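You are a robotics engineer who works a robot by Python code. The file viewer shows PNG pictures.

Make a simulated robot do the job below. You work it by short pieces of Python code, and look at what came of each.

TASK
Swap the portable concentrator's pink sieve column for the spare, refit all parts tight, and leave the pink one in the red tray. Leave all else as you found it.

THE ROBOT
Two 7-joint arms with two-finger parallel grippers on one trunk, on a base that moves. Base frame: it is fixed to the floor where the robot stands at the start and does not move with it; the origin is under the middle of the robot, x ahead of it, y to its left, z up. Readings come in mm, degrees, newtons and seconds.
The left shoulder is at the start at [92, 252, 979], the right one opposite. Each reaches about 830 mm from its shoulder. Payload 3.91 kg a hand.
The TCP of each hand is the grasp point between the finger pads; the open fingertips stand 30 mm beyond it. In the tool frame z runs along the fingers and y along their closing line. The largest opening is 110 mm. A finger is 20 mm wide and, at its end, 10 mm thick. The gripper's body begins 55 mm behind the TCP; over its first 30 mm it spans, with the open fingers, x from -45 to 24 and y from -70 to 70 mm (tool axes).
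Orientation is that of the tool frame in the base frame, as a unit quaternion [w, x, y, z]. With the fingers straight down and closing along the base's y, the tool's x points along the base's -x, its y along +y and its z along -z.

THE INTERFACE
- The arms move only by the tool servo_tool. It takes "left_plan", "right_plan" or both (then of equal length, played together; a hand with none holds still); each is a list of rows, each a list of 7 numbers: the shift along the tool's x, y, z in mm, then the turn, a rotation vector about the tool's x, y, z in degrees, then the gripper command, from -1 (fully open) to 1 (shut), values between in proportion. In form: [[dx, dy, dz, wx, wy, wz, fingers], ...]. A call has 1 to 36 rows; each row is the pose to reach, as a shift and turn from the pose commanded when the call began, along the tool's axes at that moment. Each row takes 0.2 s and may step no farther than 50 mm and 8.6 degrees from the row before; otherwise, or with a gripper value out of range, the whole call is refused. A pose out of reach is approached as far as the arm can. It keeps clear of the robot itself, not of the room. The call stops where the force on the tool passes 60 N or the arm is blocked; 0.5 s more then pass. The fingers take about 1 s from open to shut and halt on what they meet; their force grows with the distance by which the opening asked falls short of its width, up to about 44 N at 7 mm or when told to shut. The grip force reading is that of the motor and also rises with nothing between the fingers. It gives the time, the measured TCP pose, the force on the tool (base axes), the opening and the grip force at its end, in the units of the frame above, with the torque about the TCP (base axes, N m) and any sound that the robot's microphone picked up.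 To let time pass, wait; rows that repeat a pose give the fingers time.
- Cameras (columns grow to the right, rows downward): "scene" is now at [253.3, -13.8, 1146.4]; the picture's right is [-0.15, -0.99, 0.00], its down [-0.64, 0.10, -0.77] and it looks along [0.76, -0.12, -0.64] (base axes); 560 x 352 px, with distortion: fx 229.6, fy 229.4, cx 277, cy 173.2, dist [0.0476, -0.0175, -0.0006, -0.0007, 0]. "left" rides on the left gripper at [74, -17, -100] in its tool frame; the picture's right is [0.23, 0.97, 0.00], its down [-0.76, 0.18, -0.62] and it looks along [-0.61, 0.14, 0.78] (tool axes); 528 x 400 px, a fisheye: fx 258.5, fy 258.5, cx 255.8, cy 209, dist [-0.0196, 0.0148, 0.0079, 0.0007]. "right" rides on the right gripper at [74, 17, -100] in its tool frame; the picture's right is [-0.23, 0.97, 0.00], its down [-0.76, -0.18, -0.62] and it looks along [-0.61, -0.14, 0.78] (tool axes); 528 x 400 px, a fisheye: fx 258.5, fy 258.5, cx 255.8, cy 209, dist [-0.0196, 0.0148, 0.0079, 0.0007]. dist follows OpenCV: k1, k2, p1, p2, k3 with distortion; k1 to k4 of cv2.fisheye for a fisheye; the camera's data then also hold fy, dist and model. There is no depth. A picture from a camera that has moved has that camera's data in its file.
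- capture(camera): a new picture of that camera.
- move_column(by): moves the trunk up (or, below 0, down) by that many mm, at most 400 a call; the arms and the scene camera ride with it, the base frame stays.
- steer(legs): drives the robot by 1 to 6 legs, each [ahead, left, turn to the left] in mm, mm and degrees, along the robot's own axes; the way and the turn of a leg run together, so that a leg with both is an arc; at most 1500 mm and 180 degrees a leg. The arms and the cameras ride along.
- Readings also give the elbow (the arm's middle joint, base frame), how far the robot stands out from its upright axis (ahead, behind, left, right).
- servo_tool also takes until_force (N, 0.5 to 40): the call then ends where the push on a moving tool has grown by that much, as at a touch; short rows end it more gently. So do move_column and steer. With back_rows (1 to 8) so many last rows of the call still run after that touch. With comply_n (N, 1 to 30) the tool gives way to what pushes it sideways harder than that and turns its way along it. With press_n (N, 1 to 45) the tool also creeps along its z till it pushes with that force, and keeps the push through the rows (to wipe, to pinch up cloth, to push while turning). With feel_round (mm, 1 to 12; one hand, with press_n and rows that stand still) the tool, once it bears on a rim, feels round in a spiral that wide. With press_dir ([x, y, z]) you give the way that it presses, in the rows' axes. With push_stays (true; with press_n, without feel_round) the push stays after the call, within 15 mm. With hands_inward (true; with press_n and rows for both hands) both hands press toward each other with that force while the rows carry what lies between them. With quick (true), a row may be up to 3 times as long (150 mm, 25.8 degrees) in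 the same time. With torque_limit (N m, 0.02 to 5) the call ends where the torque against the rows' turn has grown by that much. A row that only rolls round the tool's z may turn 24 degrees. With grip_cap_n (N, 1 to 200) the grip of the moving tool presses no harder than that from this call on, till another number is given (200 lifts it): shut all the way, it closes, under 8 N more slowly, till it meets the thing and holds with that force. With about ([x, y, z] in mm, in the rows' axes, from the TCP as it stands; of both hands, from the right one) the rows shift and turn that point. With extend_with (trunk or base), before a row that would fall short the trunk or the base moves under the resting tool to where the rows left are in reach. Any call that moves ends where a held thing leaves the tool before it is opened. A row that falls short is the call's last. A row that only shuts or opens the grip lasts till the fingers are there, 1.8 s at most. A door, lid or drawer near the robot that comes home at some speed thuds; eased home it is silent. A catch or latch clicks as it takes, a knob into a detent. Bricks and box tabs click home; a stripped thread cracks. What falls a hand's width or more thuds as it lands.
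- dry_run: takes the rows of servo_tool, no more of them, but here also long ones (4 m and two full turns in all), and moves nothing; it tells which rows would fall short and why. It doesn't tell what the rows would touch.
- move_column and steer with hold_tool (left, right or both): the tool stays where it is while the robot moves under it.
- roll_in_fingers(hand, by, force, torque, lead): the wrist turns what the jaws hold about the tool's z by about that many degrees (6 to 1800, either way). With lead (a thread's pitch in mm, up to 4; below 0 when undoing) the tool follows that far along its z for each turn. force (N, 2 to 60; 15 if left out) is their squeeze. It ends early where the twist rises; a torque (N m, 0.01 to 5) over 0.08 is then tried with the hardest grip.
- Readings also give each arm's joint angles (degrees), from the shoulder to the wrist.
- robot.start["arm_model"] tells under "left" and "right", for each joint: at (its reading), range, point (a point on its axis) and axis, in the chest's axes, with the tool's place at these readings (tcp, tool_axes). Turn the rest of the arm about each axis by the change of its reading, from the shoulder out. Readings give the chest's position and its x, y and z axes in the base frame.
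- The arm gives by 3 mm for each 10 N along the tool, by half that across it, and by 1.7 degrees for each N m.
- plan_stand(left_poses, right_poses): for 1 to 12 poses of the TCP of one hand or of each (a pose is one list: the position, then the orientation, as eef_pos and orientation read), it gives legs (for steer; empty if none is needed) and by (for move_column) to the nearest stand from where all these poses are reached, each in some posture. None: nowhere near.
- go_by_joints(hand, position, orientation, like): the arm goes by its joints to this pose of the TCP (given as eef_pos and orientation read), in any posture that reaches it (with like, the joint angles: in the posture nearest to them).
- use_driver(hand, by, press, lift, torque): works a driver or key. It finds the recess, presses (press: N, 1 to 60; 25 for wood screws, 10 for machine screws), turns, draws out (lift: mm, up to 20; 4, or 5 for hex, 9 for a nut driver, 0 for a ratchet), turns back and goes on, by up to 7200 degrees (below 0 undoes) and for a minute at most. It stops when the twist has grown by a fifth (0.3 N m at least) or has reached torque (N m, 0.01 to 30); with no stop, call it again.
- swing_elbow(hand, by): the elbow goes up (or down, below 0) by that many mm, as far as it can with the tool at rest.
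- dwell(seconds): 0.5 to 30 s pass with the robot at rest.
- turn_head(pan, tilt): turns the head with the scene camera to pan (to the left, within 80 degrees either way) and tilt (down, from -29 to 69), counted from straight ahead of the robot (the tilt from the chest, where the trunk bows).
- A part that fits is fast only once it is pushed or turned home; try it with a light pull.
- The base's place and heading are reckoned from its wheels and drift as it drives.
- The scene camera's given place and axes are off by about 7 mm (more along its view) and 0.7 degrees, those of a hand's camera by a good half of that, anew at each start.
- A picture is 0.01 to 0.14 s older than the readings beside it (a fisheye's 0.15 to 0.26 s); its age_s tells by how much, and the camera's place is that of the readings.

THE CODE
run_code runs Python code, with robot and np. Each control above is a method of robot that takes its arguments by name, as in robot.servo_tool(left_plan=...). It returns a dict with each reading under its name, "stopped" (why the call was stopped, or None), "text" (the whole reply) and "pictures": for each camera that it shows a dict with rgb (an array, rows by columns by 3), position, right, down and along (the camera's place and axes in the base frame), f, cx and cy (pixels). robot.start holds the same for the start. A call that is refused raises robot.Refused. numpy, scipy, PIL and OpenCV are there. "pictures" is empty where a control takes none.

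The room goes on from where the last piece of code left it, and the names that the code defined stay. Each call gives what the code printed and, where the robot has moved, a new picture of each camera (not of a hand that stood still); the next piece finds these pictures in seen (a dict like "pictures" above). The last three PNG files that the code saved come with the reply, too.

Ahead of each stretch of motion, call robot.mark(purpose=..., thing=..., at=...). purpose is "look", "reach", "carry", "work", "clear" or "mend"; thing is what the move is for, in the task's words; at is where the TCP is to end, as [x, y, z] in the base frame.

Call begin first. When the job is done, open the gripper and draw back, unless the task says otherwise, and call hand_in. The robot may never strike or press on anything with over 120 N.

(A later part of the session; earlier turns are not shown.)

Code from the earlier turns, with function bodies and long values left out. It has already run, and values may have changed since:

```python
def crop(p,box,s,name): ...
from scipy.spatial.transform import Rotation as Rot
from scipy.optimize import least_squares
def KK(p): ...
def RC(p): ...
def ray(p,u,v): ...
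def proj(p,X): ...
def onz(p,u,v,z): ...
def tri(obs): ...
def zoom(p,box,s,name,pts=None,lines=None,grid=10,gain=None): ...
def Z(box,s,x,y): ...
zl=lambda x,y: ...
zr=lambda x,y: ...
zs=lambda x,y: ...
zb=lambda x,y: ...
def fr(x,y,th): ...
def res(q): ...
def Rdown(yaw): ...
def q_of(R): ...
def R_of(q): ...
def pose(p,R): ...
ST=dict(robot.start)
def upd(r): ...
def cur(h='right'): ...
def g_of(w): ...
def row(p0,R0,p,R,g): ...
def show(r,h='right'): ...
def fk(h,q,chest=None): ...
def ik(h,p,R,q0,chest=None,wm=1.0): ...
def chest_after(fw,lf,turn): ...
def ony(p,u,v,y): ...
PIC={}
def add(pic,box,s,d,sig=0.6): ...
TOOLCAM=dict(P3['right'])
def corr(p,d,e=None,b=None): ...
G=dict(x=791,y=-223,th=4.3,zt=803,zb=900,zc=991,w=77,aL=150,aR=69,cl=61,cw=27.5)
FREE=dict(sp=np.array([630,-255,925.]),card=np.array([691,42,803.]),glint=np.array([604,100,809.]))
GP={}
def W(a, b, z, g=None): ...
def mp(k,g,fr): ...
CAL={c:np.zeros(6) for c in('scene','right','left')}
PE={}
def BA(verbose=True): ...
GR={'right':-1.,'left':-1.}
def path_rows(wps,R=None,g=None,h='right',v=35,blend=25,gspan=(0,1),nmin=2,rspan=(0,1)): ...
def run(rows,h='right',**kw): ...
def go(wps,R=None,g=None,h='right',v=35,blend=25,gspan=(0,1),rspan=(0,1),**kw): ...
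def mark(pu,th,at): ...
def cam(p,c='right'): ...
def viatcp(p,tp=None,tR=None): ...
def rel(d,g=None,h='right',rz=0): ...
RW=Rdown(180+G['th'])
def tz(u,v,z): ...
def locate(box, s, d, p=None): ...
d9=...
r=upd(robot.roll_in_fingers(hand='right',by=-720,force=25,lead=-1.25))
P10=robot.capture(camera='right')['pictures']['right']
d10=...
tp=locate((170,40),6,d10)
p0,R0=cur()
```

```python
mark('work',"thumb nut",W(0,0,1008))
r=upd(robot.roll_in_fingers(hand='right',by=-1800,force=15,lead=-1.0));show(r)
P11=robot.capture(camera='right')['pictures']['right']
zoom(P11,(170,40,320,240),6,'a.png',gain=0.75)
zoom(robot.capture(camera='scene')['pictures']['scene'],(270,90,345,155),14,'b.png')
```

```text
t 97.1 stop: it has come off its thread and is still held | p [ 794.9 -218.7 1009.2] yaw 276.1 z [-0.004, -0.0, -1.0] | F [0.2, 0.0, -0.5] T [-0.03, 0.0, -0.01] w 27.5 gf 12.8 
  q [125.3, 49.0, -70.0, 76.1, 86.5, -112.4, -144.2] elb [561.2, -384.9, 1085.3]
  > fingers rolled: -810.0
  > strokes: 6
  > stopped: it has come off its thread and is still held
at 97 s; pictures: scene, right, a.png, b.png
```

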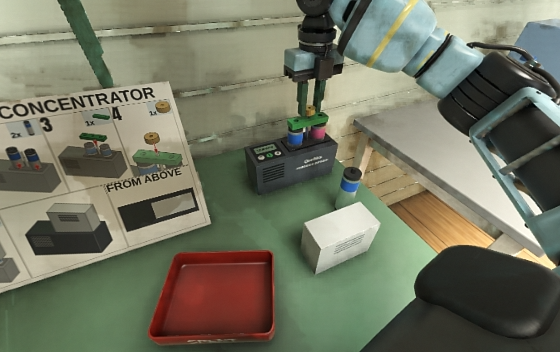

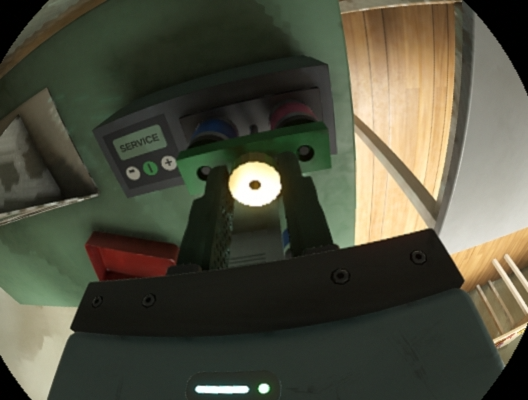

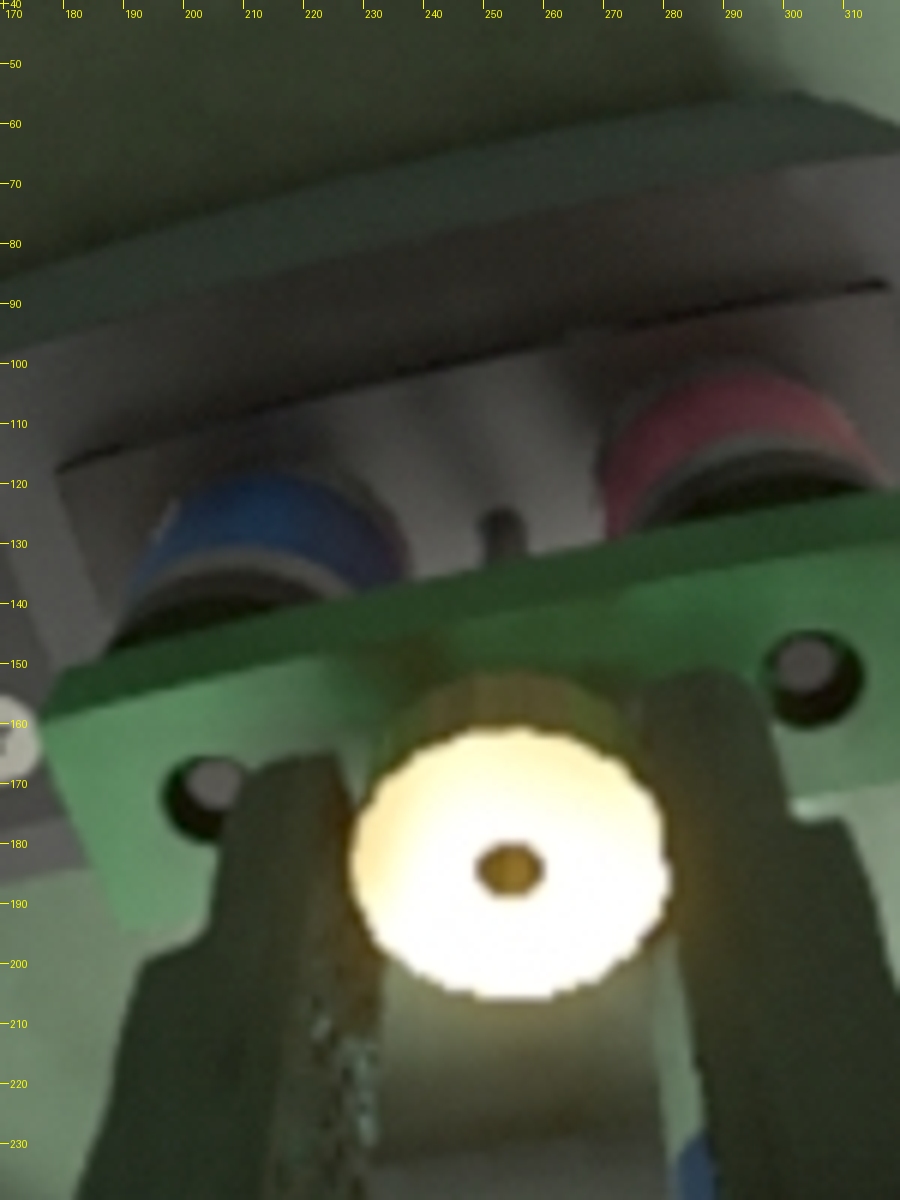

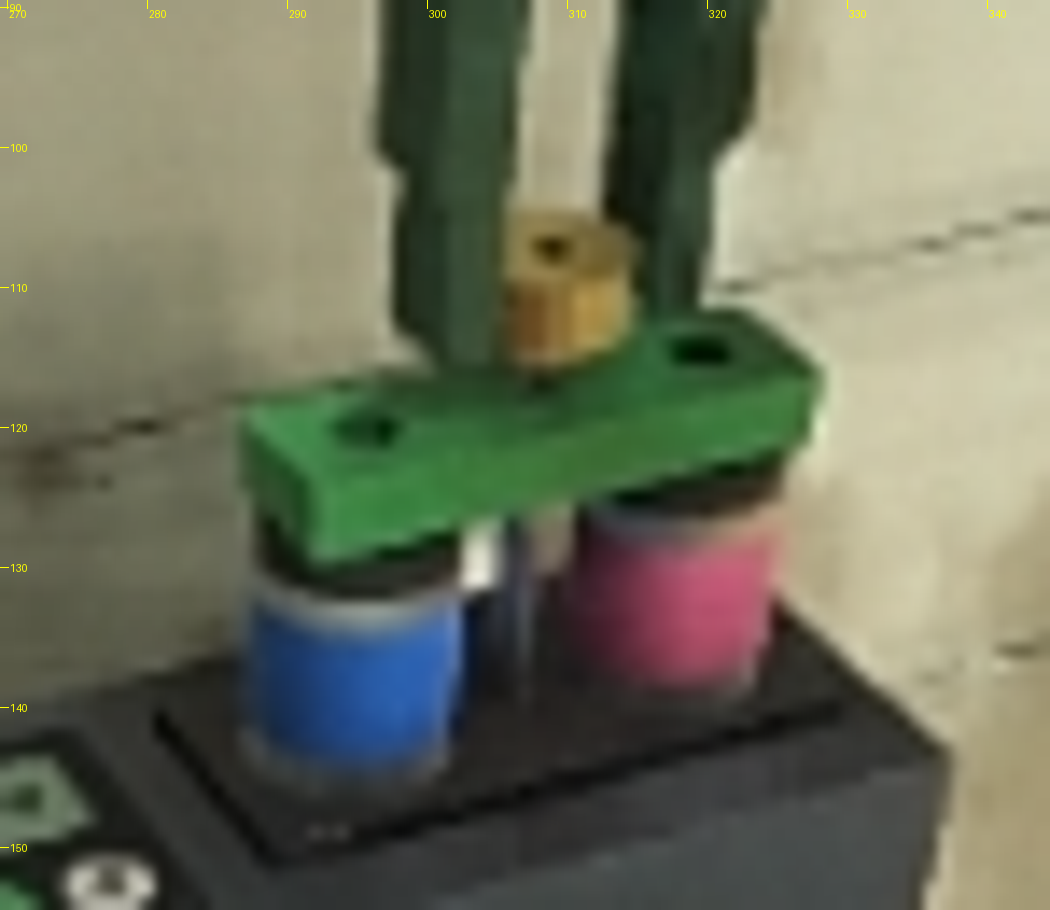

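```python
PIC['r11']=(viatcp(P11),'right',False);GR['right']=1.
p0,R0=cur();NP=np.array([660,-100,837.5])
mark('carry',"thumb nut",NP)
rows=[rel([0,0,4]),rel([0,0,10])]
ST['right_eef_pos']=list(p0+[0,0,10]);rr=path_rows([p0+[0,0,48],(NP[0],NP[1],1000),NP+[0,0,8]],RW,v=35,blend=40,rspan=(0.06,0.8));ST['right_eef_pos']=list(p0)
rows+=[list(np.array(a)+np.r_[rows[1][:3],0,0,0,0]) for a in rr]
print(len(rows),robot.dry_run(right_plan=rows)['text'])
r=run(rows,grip_cap_n=15)
if r['stopped'] is None: r=run([rel([0,0,-z]) for z in (4,6,7.5,9,10.5,12,13.5,15)],until_force=2)
zoom(P11,(80,50,340,210),5,'a.png',gain=0.6)
```

```text
21 every row is in reach
t 101.8 stop: None | p [ 660.3 -100.   844.5] yaw 185.4 z [-0.003, -0.006, -1.0] | F [-1.4, 0.0, -0.8] T [0.0, 0.0, 0.01] w 27.5 gf 12.4 
  q [125.0, 49.9, -98.5, 111.7, 89.5, -83.8, -18.6] elb [562.7, -388.8, 1069.7]
  > right joints allow a turn about the tool's z of: [190.0, -150.0]
t 103.8 stop: stopped in row 8 (right hand): the force on the tool changed by as much as was asked; the commanded pose now lies on the row's line, as far along as the tool got | p [660.5 -99.3 833.2] yaw 185.4 z [-0.003, -0.006, -1.0] | F [-0.5, 0.6, 0.0] T [0.03, 0.02, -0.01] w 27.5 gf 12.5 
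  q [123.6, 49.7, -98.8, 111.6, 88.1, -82.8, -18.4] elb [559.2, -390.1, 1067.5]
  > right joints allow a turn about the tool's z of: [190.0, -150.0]
  > stopped in row 8 (right hand): the force on the tool changed by as much as was asked; the commanded pose now lies on the row's line, as far along as the tool got
at 104 s; pictures: scene, right, a.png
```

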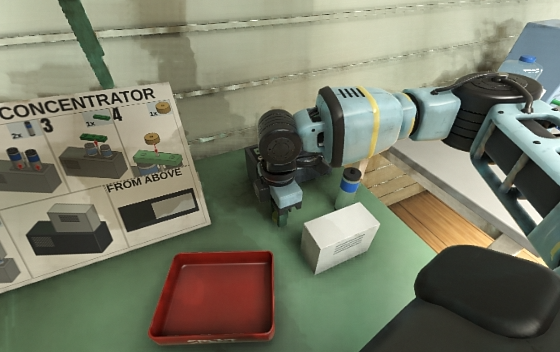

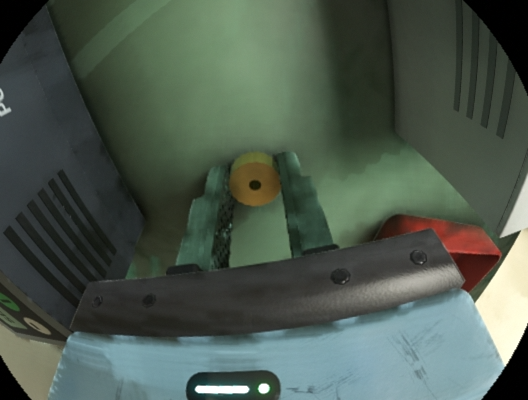

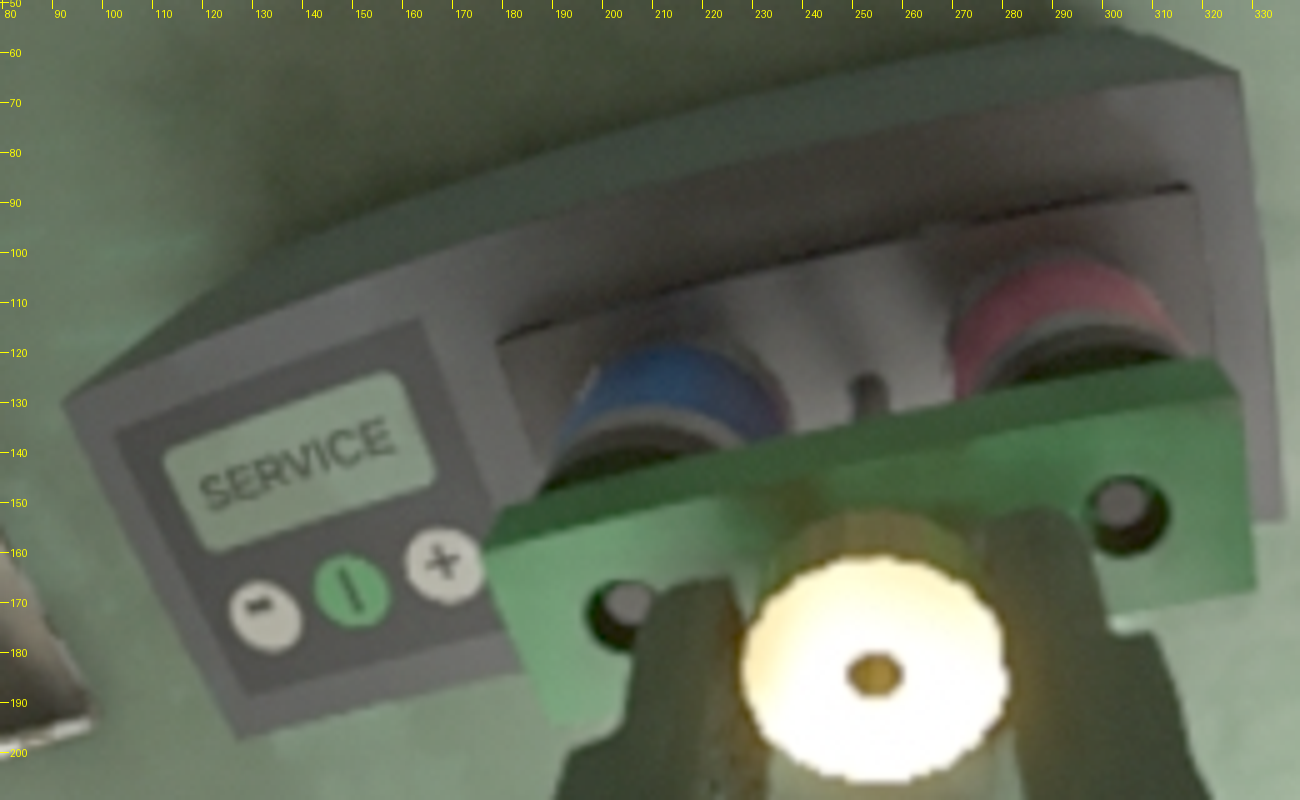

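```python
NUT_PARK=cur();P12=dict(seen)
add('r11',(80,50),5,dict(BLB1=(60,405),BLF1=(238,743),BRB1=(1240,71),BRF1=(1286,519),DLB1=(497,347),DRB1=(1196,189),bm=(265,616),bg=(352,591),bp=(445,566),hR=(1128,516),YRF1=(1257,589),YRB1=(1239,394),YRB0=(1219,358),YLB1=(482,552),YLB0=(500,509),YLF1=(555,727),BRB0=(1118,25)),0.5)
GP['zt']=(802,1.0)
BA(False);print(PE['r11']);TC=corr(TOOLCAM,CAL['right']);RW=Rdown(180+G['th'])
mark('clear',"thumb nut",NUT_PARK[0]+[0,0,60])
r=run([rel([0,0,0.5],g_of(44))])
zg=G['zy']+30-11
mark('reach',"green bar",W(0,0,zg))
r=go([NUT_PARK[0]+[0,0,150],(730,-160,1035),W(0,0,1035),W(0,0,zg)],RW,v=38,blend=35)
zoom(robot.capture(camera='right')['pictures']['right'],(170,25,320,255),5,'a.png',gain=0.75)
```

```text
{'x': (794.7, 0.6), 'y': (-218.2, 0.6), 'th': (5.3, 0.2), 'zt': (802.7, 0.9), 'zb': (898.9, 0.9), 'zc': (990.1, 0.8), 'w': (82.8, 0.4), 'aL': (148.9, 0.6), 'aR': (68.9, 0.3), 'cl': (61.4, 0.3), 'cw': (27.9, 0.2), 'zn': (981.2, 1.1), 'zy': (965.3, 0.8), 'zy0': (953.0, 1.0), 'hs': (31.7, 0.3), 'yl': (47.5, 0.2), 'yw': (14.0, 0.1), 'dl': (57.7, 0.3), 'dw': (24.2, 0.3), 'zd': (904.6, 1.2)}
{'sp': array([ 638.81, -251.46,  915.46]), 'card': array([693.52,  47.65, 801.85]), 'glint': array([607.01, 106.09, 808.73]), 'bp': array([ 771.68, -135.41,  899.33]), 'bg': array([ 769.96, -114.63,  899.17]), 'bm': array([768.01, -93.69, 899.16])}
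{'scene': array([-1.4 ,  0.37,  3.6 ,  0.02, -0.05, -0.19]), 'right': array([-0.61, -2.04,  3.43, -0.09,  0.61,  0.48]), 'left': array([ 2.2 ,  2.85,  5.03, -0.05,  0.35, -0.22])} [1.09 0.96 0.13] 54.53503615874402
[ 0.28  0.61  0.42 -0.06 -0.09 -0.11]
t 104.3 stop: None | p [660.5 -99.4 833.2] yaw 185.4 z [-0.003, -0.006, -1.0] | F [0.3, -0.9, -0.7] T [0.0, -0.05, 0.03] w 44.5 gf 0.2 
  q [123.6, 49.7, -98.8, 111.6, 88.1, -82.8, -18.4] elb [559.2, -390.1, 1067.5]
  > right joints allow a turn about the tool's z of: [190.0, -150.0]
t 107.1 stop: None | p [ 795.2 -219.1  987.3] yaw 185.3 z [0.005, 0.006, -1.0] | F [-0.1, -0.7, 0.1] T [0.01, 0.03, 0.03] w 44.5 gf 0.2 
  q [135.4, 51.9, -90.6, 78.5, 96.2, -100.7, -53.2] elb [550.8, -402.8, 1113.0]
  > right joints allow a turn about the tool's z of: [220.0, -120.0]
at 107 s; pictures: scene, right, a.png
```

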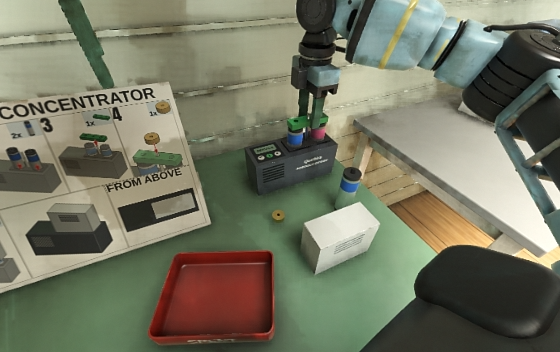

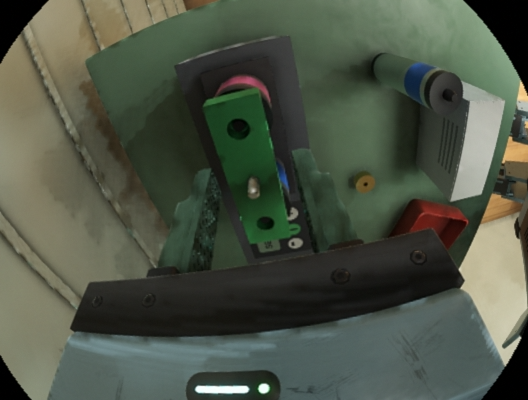

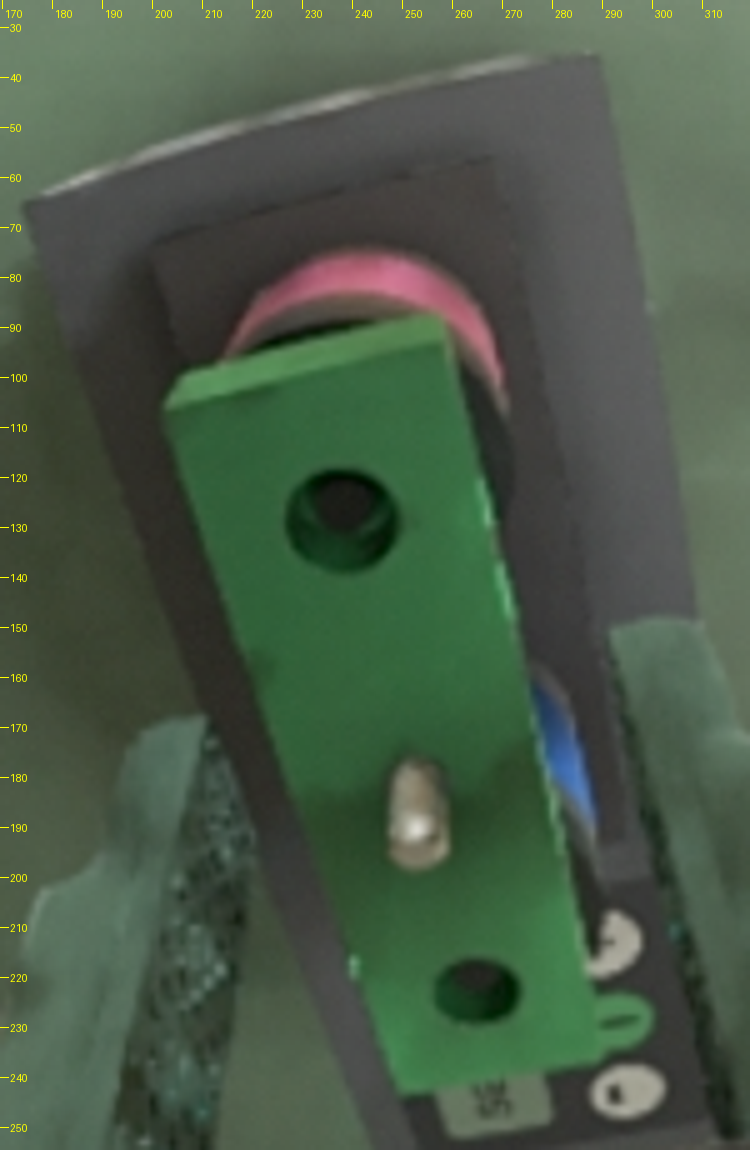

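```python
P13=dict(seen)
d13=dict(hR=(342,521),hL=(477,991),YLB1=(396,1097),YLF1=(608,1059),YRB1=(162,410),YRF1=(448,341),BRB1=(21,204),BRF1=(602,52),DRF1=(499,154),DRB1=(150,244),bm=(628,1091))
tp=locate((170,25),5,d13);print(W(0,0,zg)-tp,P13['right']['position']-viatcp(P13['right'])['position'])
```

```text
true-reading [-1.5  -0.24  1.61  0.09 -0.09  0.19] true TCP [ 793.7  -219.34  988.91] rms px 0.32
[ 1.04  1.16 -4.61] [-0.42 -0.13  0.64]
at 107 s; pictures: none, as the robot has not moved
```

```python
r=run([rel([0.7,0.8,-0.5],g_of(37)),rel([0.7,0.8,-0.5],1)],grip_cap_n=35)
BAR_HOME=cur()
P14=robot.capture(camera='right')['pictures']['right']
zoom(P14,(170,25,320,255),5,'a.png',gain=0.75)
```

```text
t 108.2 stop: None | p [ 795.2 -218.   986.5] yaw 185.4 z [0.005, 0.006, -1.0] | F [0.2, -0.2, 0.0] T [-0.01, -0.02, 0.01] w 27.4 gf 34.6 
  q [135.2, 51.7, -90.6, 78.4, 96.1, -100.6, -53.1] elb [551.5, -398.6, 1112.7]
  > right joints allow a turn about the tool's z of: [220.0, -120.0]
at 108 s; pictures: scene, right, a.png
```

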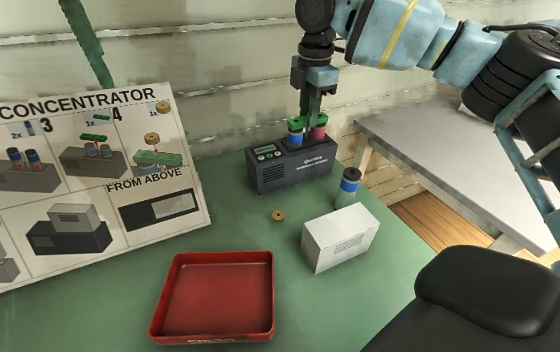

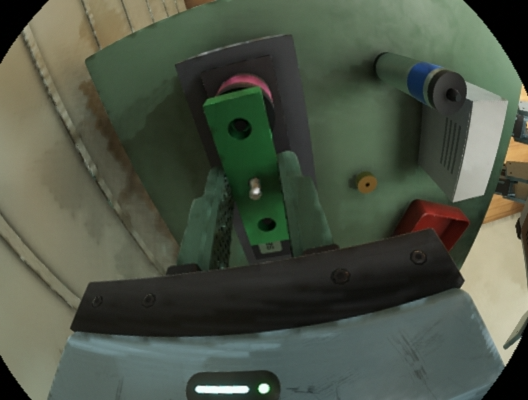

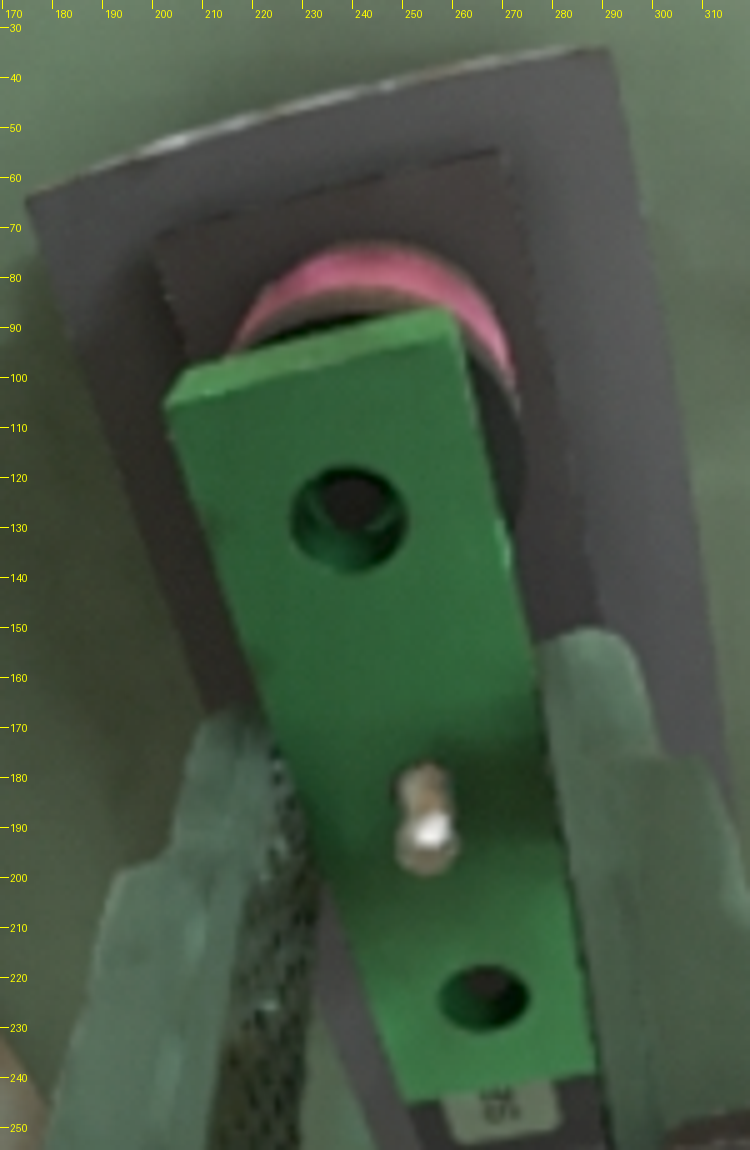

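```python
d14=dict(hR=(349,520),hL=(484,998),YLB1=(404,1106),YRB1=(163,408),YRF1=(459,337),BRB1=(23,201),BRF1=(612,45),DRF1=(508,149),DRB1=(154,240))
BAR_TRUE=locate((170,25),5,d14)
mark('work',"green bar",BAR_HOME[0]+[0,0,36])
r=run([rel([0,0,z]) for z in (2,5,9,14,19,25,31,36)],until_force=12)
P15=robot.capture(camera='right')['pictures']['right'];BAR_UP=cur()
zoom(P15,(170,25,320,255),5,'a.png',gain=0.75)
zoom(robot.capture(camera='scene')['pictures']['scene'],(270,85,345,160),13,'b.png')
```

```text
true-reading [-0.61 -0.48 -0.09  0.04 -0.2   0.06] true TCP [ 794.59 -218.48  986.41] rms px 0.37
t 110.4 stop: None | p [ 794.7 -219.2 1020.7] yaw 185.4 z [0.005, 0.006, -1.0] | F [0.9, -0.1, -0.3] T [0.01, 0.0, 0.01] w 27.4 gf 34.2 
  q [139.2, 50.4, -91.1, 76.0, 97.9, -103.7, -53.9] elb [550.3, -392.7, 1131.5]
  > right joints allow a turn about the tool's z of: [220.0, -110.0]
at 110 s; pictures: scene, right, a.png, b.png
```

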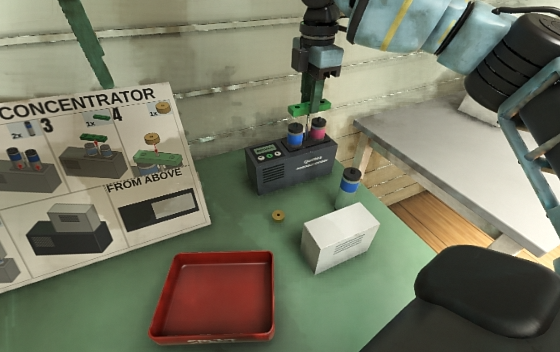

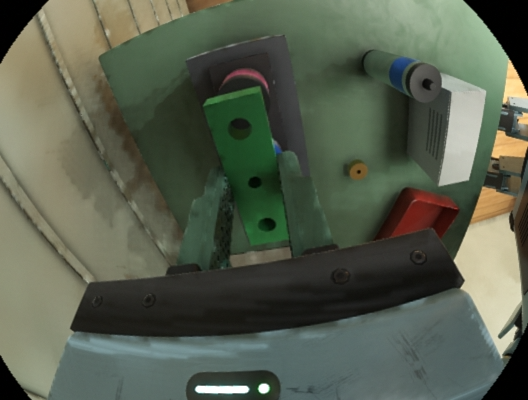

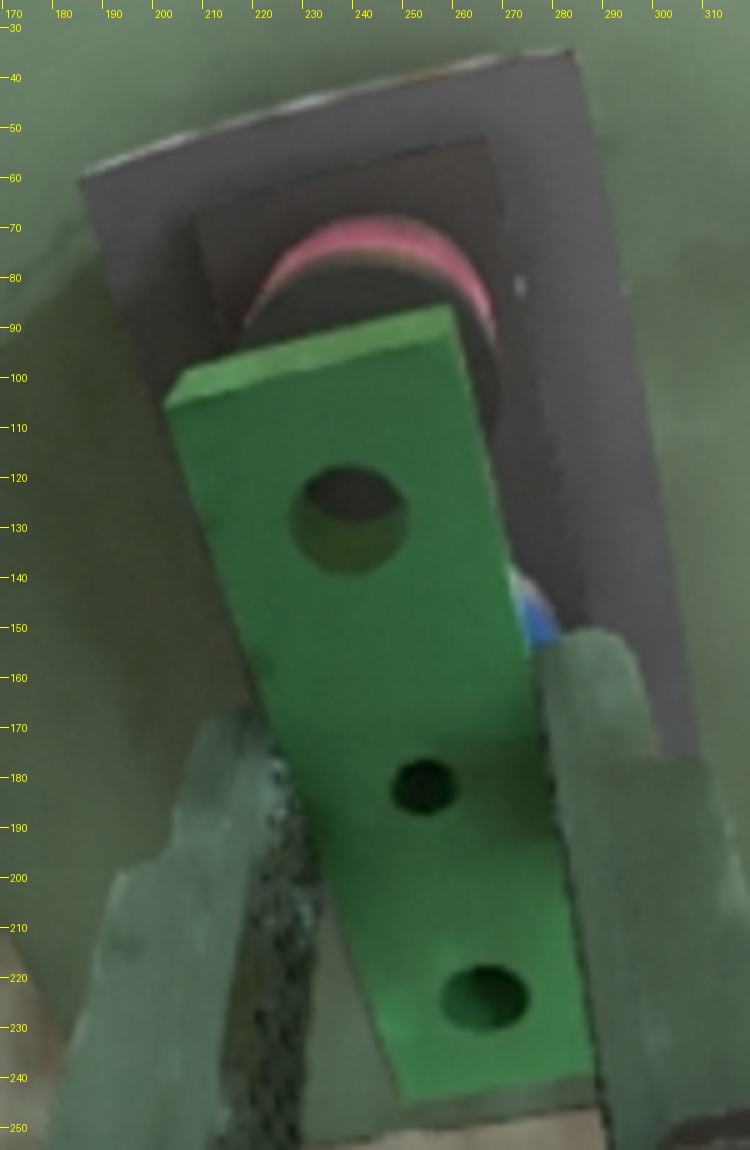

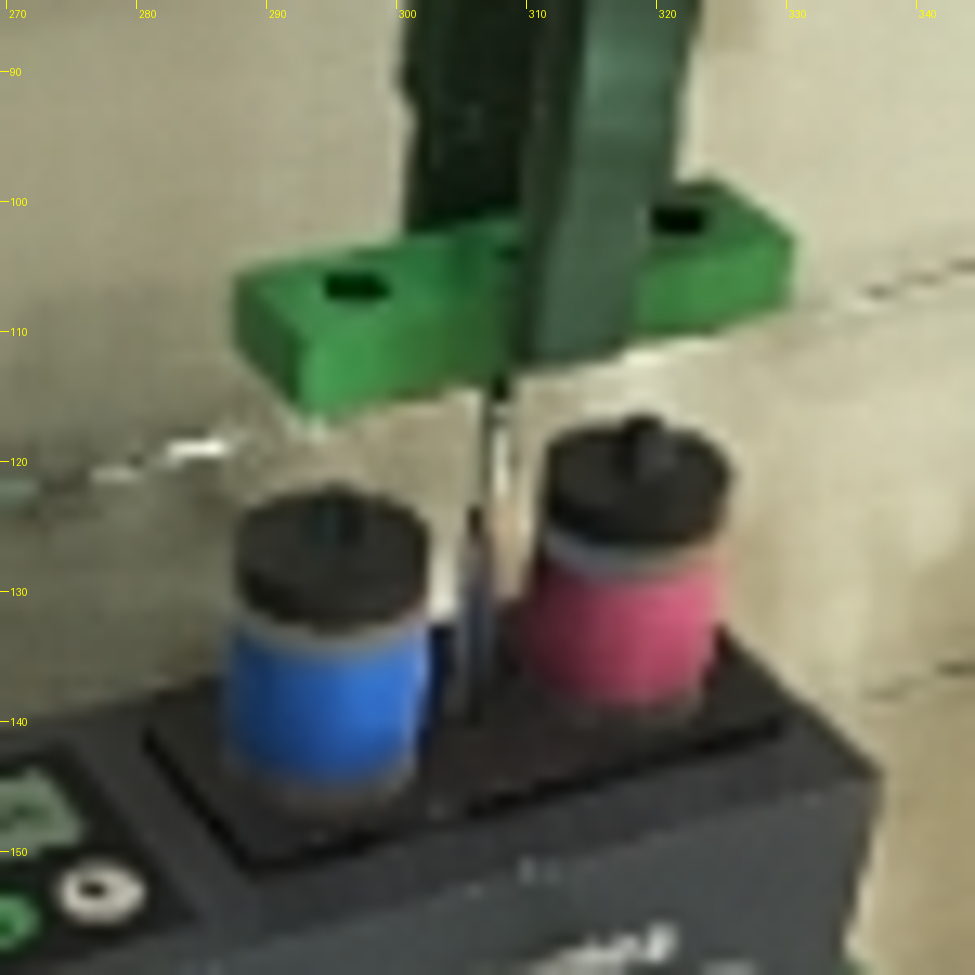

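```python
BP=np.array([652,-22,835.])
mark('carry',"green bar",BP)
r=go([(745,-175,1035),(BP[0],BP[1],975),BP+[0,0,6]],RW,v=38,blend=55)
if r['stopped'] is None: r=run([rel([0,0,-z]) for z in (3,5,6.5,8,9.5,11,12.5,14)],until_force=2)
```

```text
t 113.1 stop: None | p [653.4 -21.1 841.7] yaw 185.3 z [-0.001, -0.001, -1.0] | F [-0.4, 0.5, -1.5] T [0.03, -0.04, -0.02] w 27.4 gf 34.5 
  q [124.3, 37.3, -98.0, 106.3, 89.8, -83.2, -11.4] elb [592.6, -322.3, 1067.7]
  > right joints allow a turn about the tool's z of: [180.0, -160.0]
t 114.7 stop: stopped in row 5 (right hand): the force on the tool changed by as much as was asked; the commanded pose now lies on the row's line, as far along as the tool got | p [652.5 -23.  834.2] yaw 185.3 z [-0.001, -0.001, -1.0] | F [-0.6, 0.2, -0.6] T [0.04, -0.01, 0.01] w 27.4 gf 35.0 
  q [123.4, 37.2, -98.2, 106.3, 88.9, -82.5, -11.2] elb [591.8, -323.3, 1065.0]
  > right joints allow a turn about the tool's z of: [180.0, -160.0]
  > stopped in row 5 (right hand): the force on the tool changed by as much as was asked; the commanded pose now lies on the row's line, as far along as the tool got
at 115 s; pictures: scene, right
```

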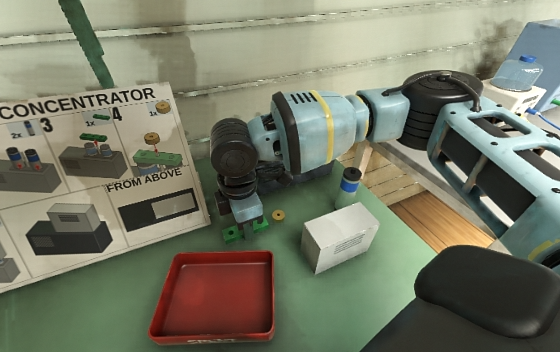

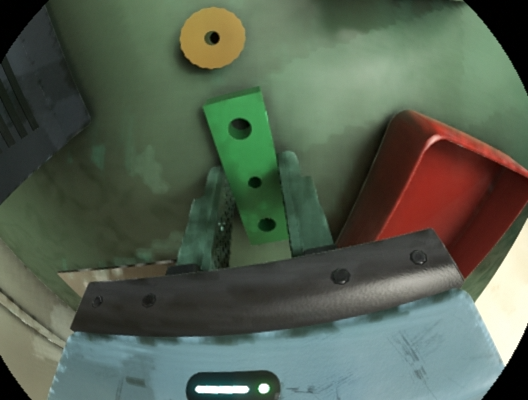

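```python
BAR_PARK=cur();P16=dict(seen)
mark('clear',"green bar",BAR_PARK[0]+[0,0,60])
r=run([rel([0,0,0.5],g_of(44))])
mark('reach',"pink sieve column",W(0,-G['hs'],945))
r=go([BAR_PARK[0]+[0,0,140],(730,-150,1035),W(0.5,-G['hs'],1035),W(0.5,-G['hs'],944)],RW,g_of(54),v=38,blend=35,gspan=(0.3,0.7))
zoom(robot.capture(camera='right')['pictures']['right'],(150,60,340,260),5,'a.png',gain=0.65)
```

```text
t 115.2 stop: None | p [652.5 -22.9 834.1] yaw 185.3 z [-0.001, -0.001, -1.0] | F [0.3, 0.2, 0.3] T [-0.01, 0.0, 0.02] w 44.2 gf 0.1 
  q [123.4, 37.2, -98.2, 106.3, 88.9, -82.5, -11.2] elb [591.8, -323.3, 1065.0]
  > right joints allow a turn about the tool's z of: [180.0, -160.0]
t 118.6 stop: None | p [ 796.  -247.9  943.7] yaw 184.9 z [-0.001, -0.001, -1.0] | F [-0.3, 0.6, 0.6] T [0.0, -0.04, 0.04] w 52.2 gf 0.2 
  q [131.8, 55.6, -92.4, 79.9, 94.3, -96.5, -55.5] elb [542.2, -418.2, 1097.1]
  > right joints allow a turn about the tool's z of: [230.0, -110.0]
at 119 s; pictures: scene, right, a.png
```

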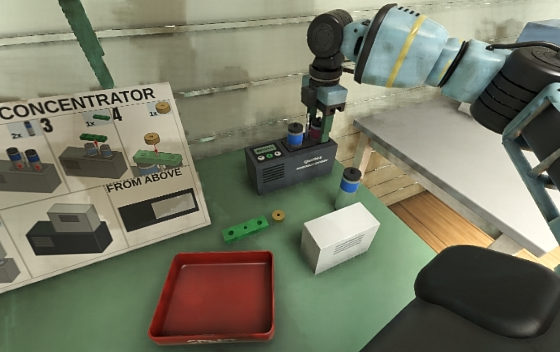

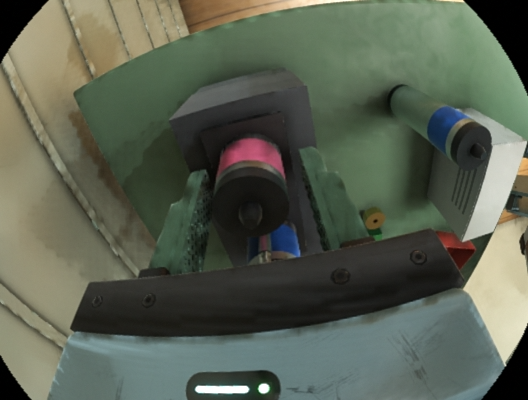

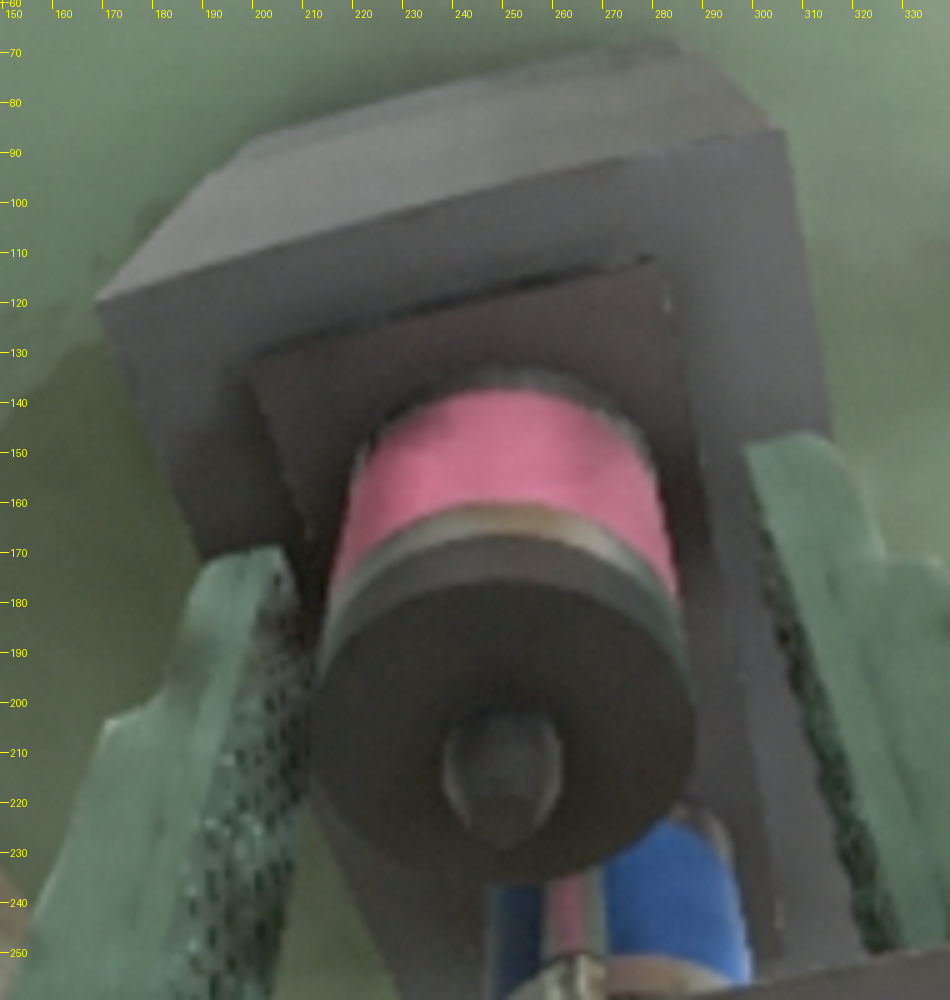

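```python
P17=dict(seen)
def circ(box,s,us,z):
    X=np.array([tz(*Z(box,s,*u),z)[:2] for u in us]);A=np.c_[2*X,np.ones(len(X))];c=np.linalg.lstsq(A,(X**2).sum(1),rcond=None)[0]
    rad=np.sqrt(c[2]+c[0]**2+c[1]**2);print('circle centre (tool)',c[:2],'dia %.1f'%(2*rad),'res',(np.linalg.norm(X-c[:2],axis=1)-rad));return c[:2]
tp=locate((150,60),5,dict(BRB1=(93,304),BRF1=(787,128),DRF1=(660,262),DRB1=(245,363),BRF0=(678,39),BRB0=(249,142)))
print(W(0,-G['hs'],0)-tp)
c=circ((150,60),5,[(500,579),(400,605),(330,675),(311,735),(400,858),(520,886),(640,838),(696,735),(670,655),(600,599)],tp[2]-952.5);print(cur()[1]@np.r_[c,0])
```

```text
true-reading [-0.35  0.53  3.26 -0.46 -0.06  0.06] true TCP [ 795.65 -247.37  946.96] rms px 0.51
[   2.04   -2.41 -946.96]
circle centre (tool) [ 3.39 -1.41] dia 34.7 res [ 0.16 -0.01 -0.29  0.11 -0.13  0.38 -0.22 -0.13 -0.02  0.14]
[ 1.69 -3.26  0.  ]
at 119 s; pictures: none, as the robot has not moved
```

```python
r=run([rel([1.8,-2.8,0],g_of(47)),rel([1.8,-2.8,0],1)],grip_cap_n=40)
COL_HOME=cur();P18=robot.capture(camera='right')['pictures']['right']
zoom(P18,(150,60,340,260),5,'a.png',gain=0.65)
mark('work',"pink sieve column",COL_HOME[0]+[0,0,85])
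r=run([rel([0,0,z]) for z in (2,5,9,14,19)],until_force=16)
```

```text
t 119.3 stop: None | p [ 797.4 -250.9  944. ] yaw 185.1 z [-0.003, -0.0, -1.0] | F [-0.5, 3.5, 0.9] T [0.04, 0.08, 0.0] w 35.5 gf 44.2 
  q [131.7, 55.6, -92.3, 79.3, 94.3, -96.6, -56.2] elb [541.6, -418.5, 1095.5]
  > right joints allow a turn about the tool's z of: [230.0, -110.0]
t 120.7 stop: None | p [ 798.8 -250.1  959.9] yaw 185.1 z [-0.003, 0.003, -1.0] | F [-0.7, 2.3, -1.7] T [0.2, 0.06, -0.01] w 35.5 gf 44.1 
  q [132.9, 55.1, -91.3, 78.2, 94.8, -98.6, -56.6] elb [542.8, -415.7, 1102.9]
  > right joints allow a turn about the tool's z of: [230.0, -110.0]
at 121 s; pictures: scene, right, a.png
```

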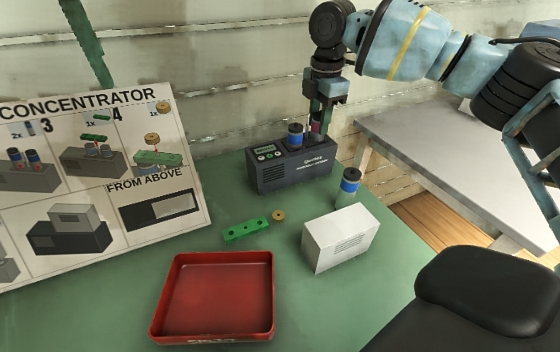

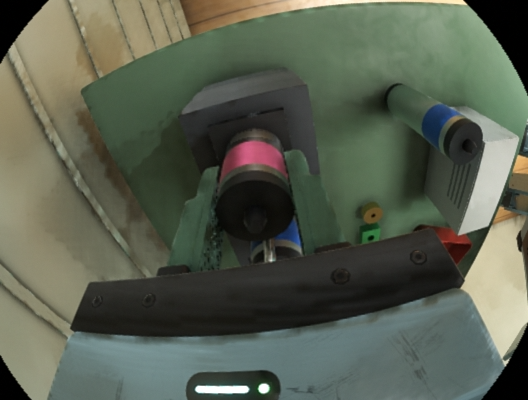

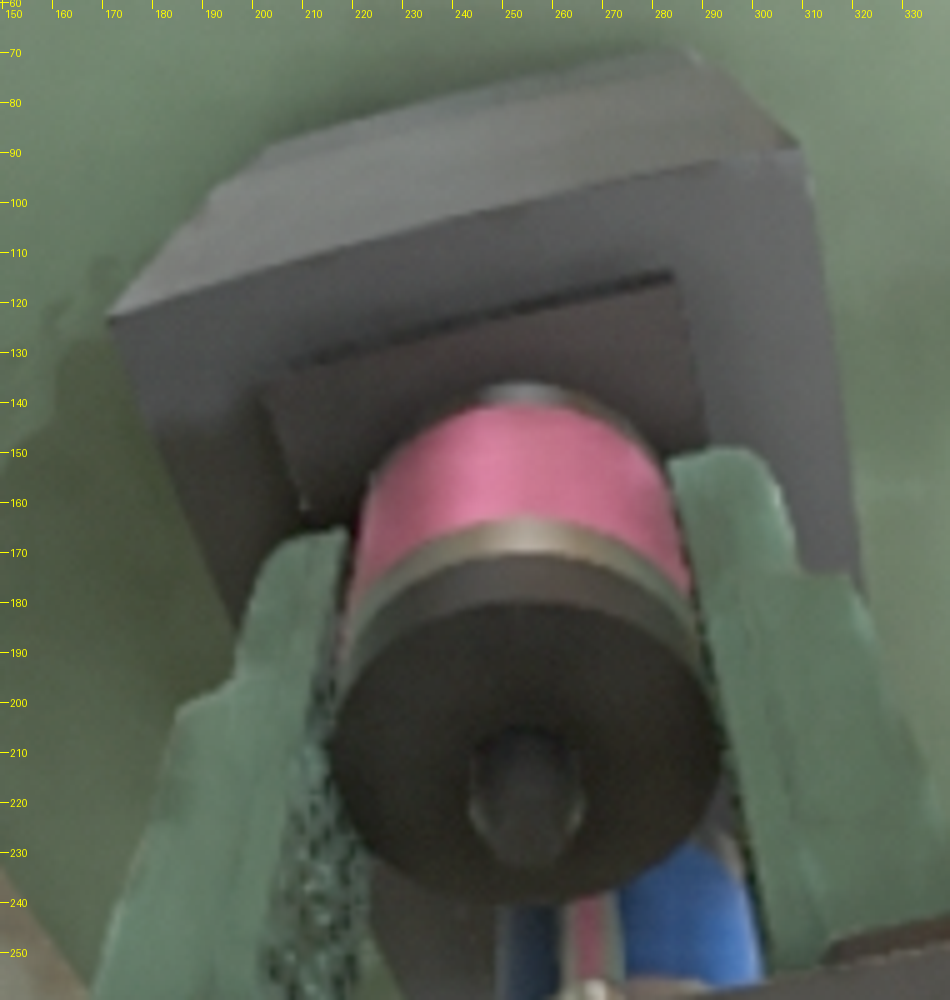

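```python
c=circ((150,60),5,[(525,602),(420,628),(345,700),(329,760),(420,878),(540,906),(665,858),(723,760),(695,677),(625,622)],945.5-952.5)
COL_TRUE=None
r=run([rel([-0.3,0.7,z]) for z in (6,16,28,40,52,62,68)],until_force=12)
COL_UP=cur();P19=robot.capture(camera='right')['pictures']['right'];S19=robot.capture(camera='scene')['pictures']['scene'];L19=robot.capture(camera='left')['pictures']['left']
zoom(S19,(270,70,350,160),11,'a.png',gain=0.7)
zoom(P19,(160,50,330,250),5,'b.png',gain=0.65)
```

```text
circle centre (tool) [1.64 0.21] dia 35.0 res [-0.01 -0.06 -0.02  0.25 -0.33  0.23 -0.12  0.14 -0.07 -0.01]
t 123.8 stop: None | p [ 798.9 -250.2 1030.5] yaw 184.9 z [0.0, -0.003, -1.0] | F [-0.3, 0.1, -1.7] T [0.02, 0.0, -0.02] w 35.5 gf 43.9 
  q [140.1, 52.1, -90.4, 73.1, 96.6, -106.2, -58.1] elb [544.2, -401.0, 1131.4]
  > right joints allow a turn about the tool's z of: [230.0, -110.0]
at 124 s; pictures: scene, right, a.png, b.png
```

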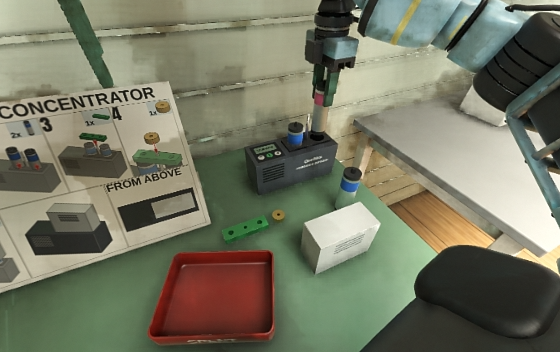

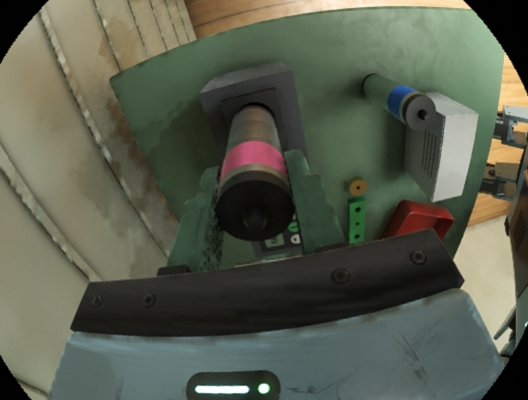

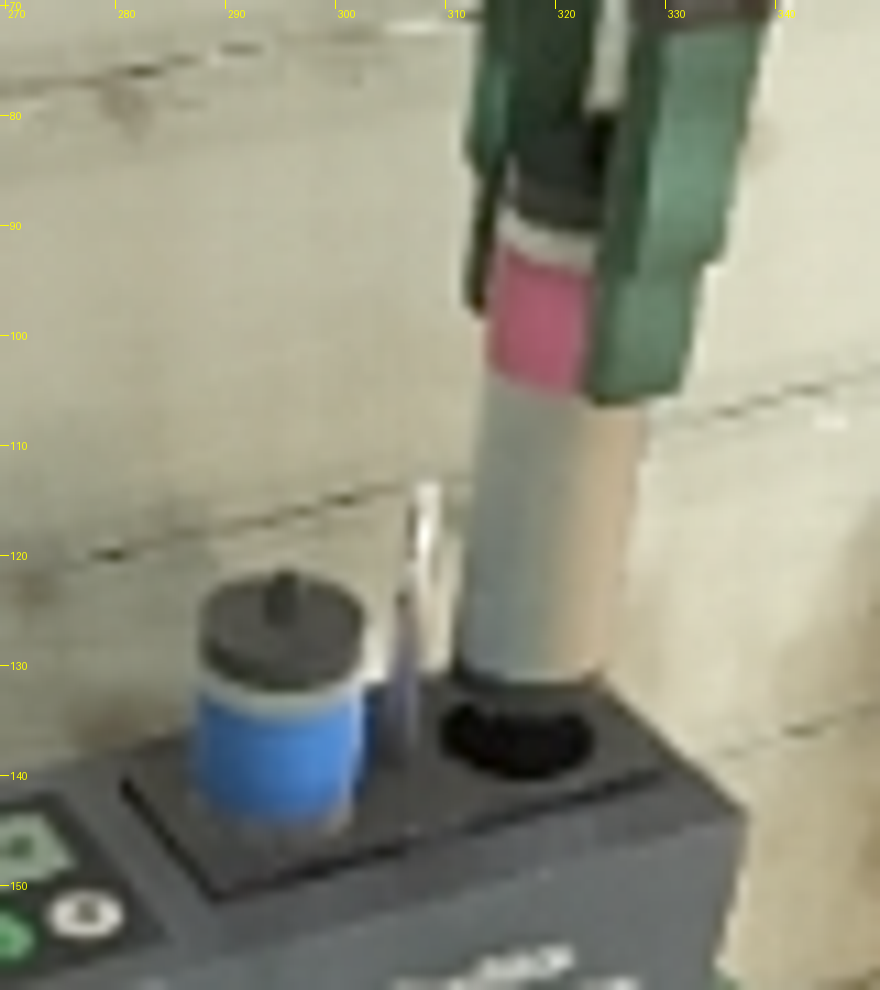

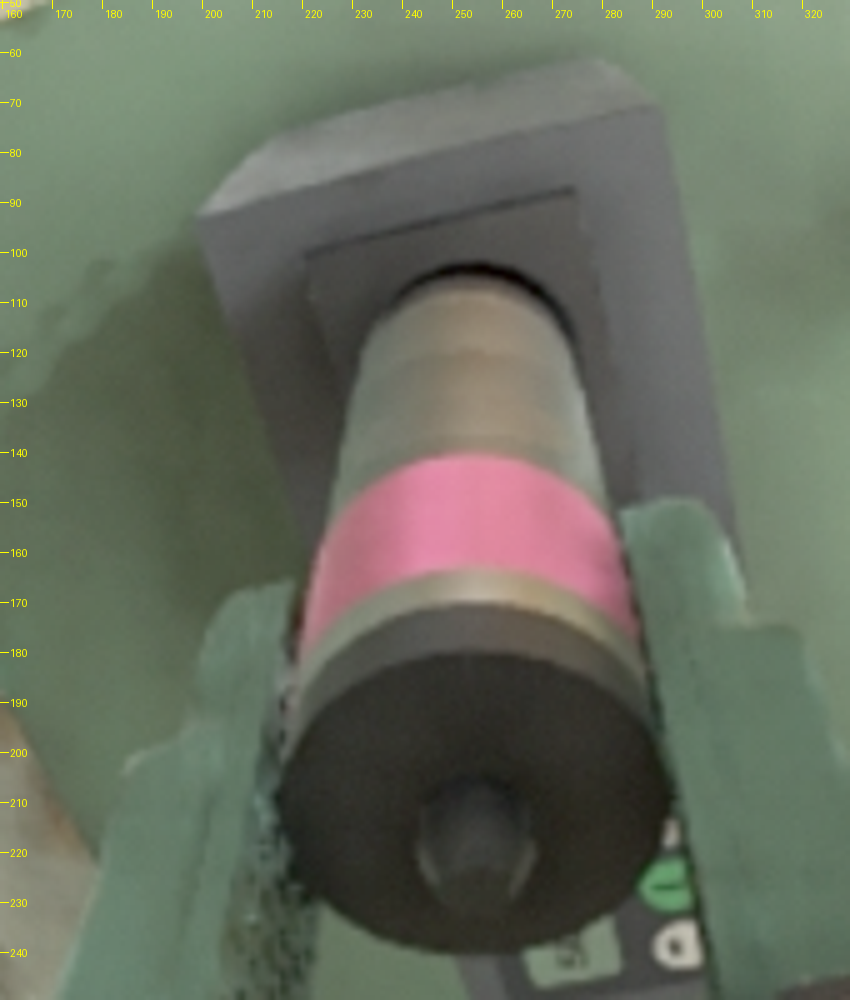

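```python
TP=np.array([524,20,911.])
mark('carry',"pink sieve column",TP)
rows=path_rows([(725,-240,1035),(TP[0],TP[1],985),TP+[0,0,7]],RW,v=38,blend=40)
print(robot.dry_run(right_plan=rows)['text'])
r=run(rows)
if r['stopped'] is None: r=run([rel([0,0,-z]) for z in (3,5,7,8.5,10,11.5,13,14.5,16)],until_force=2.5)
```

```text
every row is in reach
t 127.1 stop: None | p [523.   18.6 919.5] yaw 185.4 z [-0.003, -0.0, -1.0] | F [0.1, 0.1, -1.3] T [0.0, 0.01, -0.02] w 35.5 gf 44.6 
  q [134.3, 29.7, -93.4, 124.6, 100.3, -86.2, 13.8] elb [593.5, -280.7, 1124.4]
  > right joints allow a turn about the tool's z of: [160.0, -180.0]
t 128.6 stop: stopped in row 5 (right hand): the force on the tool changed by as much as was asked; the commanded pose now lies on the row's line, as far along as the tool got | p [523.1  19.5 913.8] yaw 185.3 z [-0.003, -0.003, -1.0] | F [-0.9, 0.2, -0.8] T [-0.03, 0.01, -0.01] w 35.5 gf 43.5 
  q [133.6, 29.7, -93.9, 124.5, 99.3, -85.9, 13.7] elb [597.4, -279.6, 1119.7]
  > right joints allow a turn about the tool's z of: [160.0, -180.0]
  > stopped in row 5 (right hand): the force on the tool changed by as much as was asked; the commanded pose now lies on the row's line, as far along as the tool got
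at 129 s; pictures: scene, right
```

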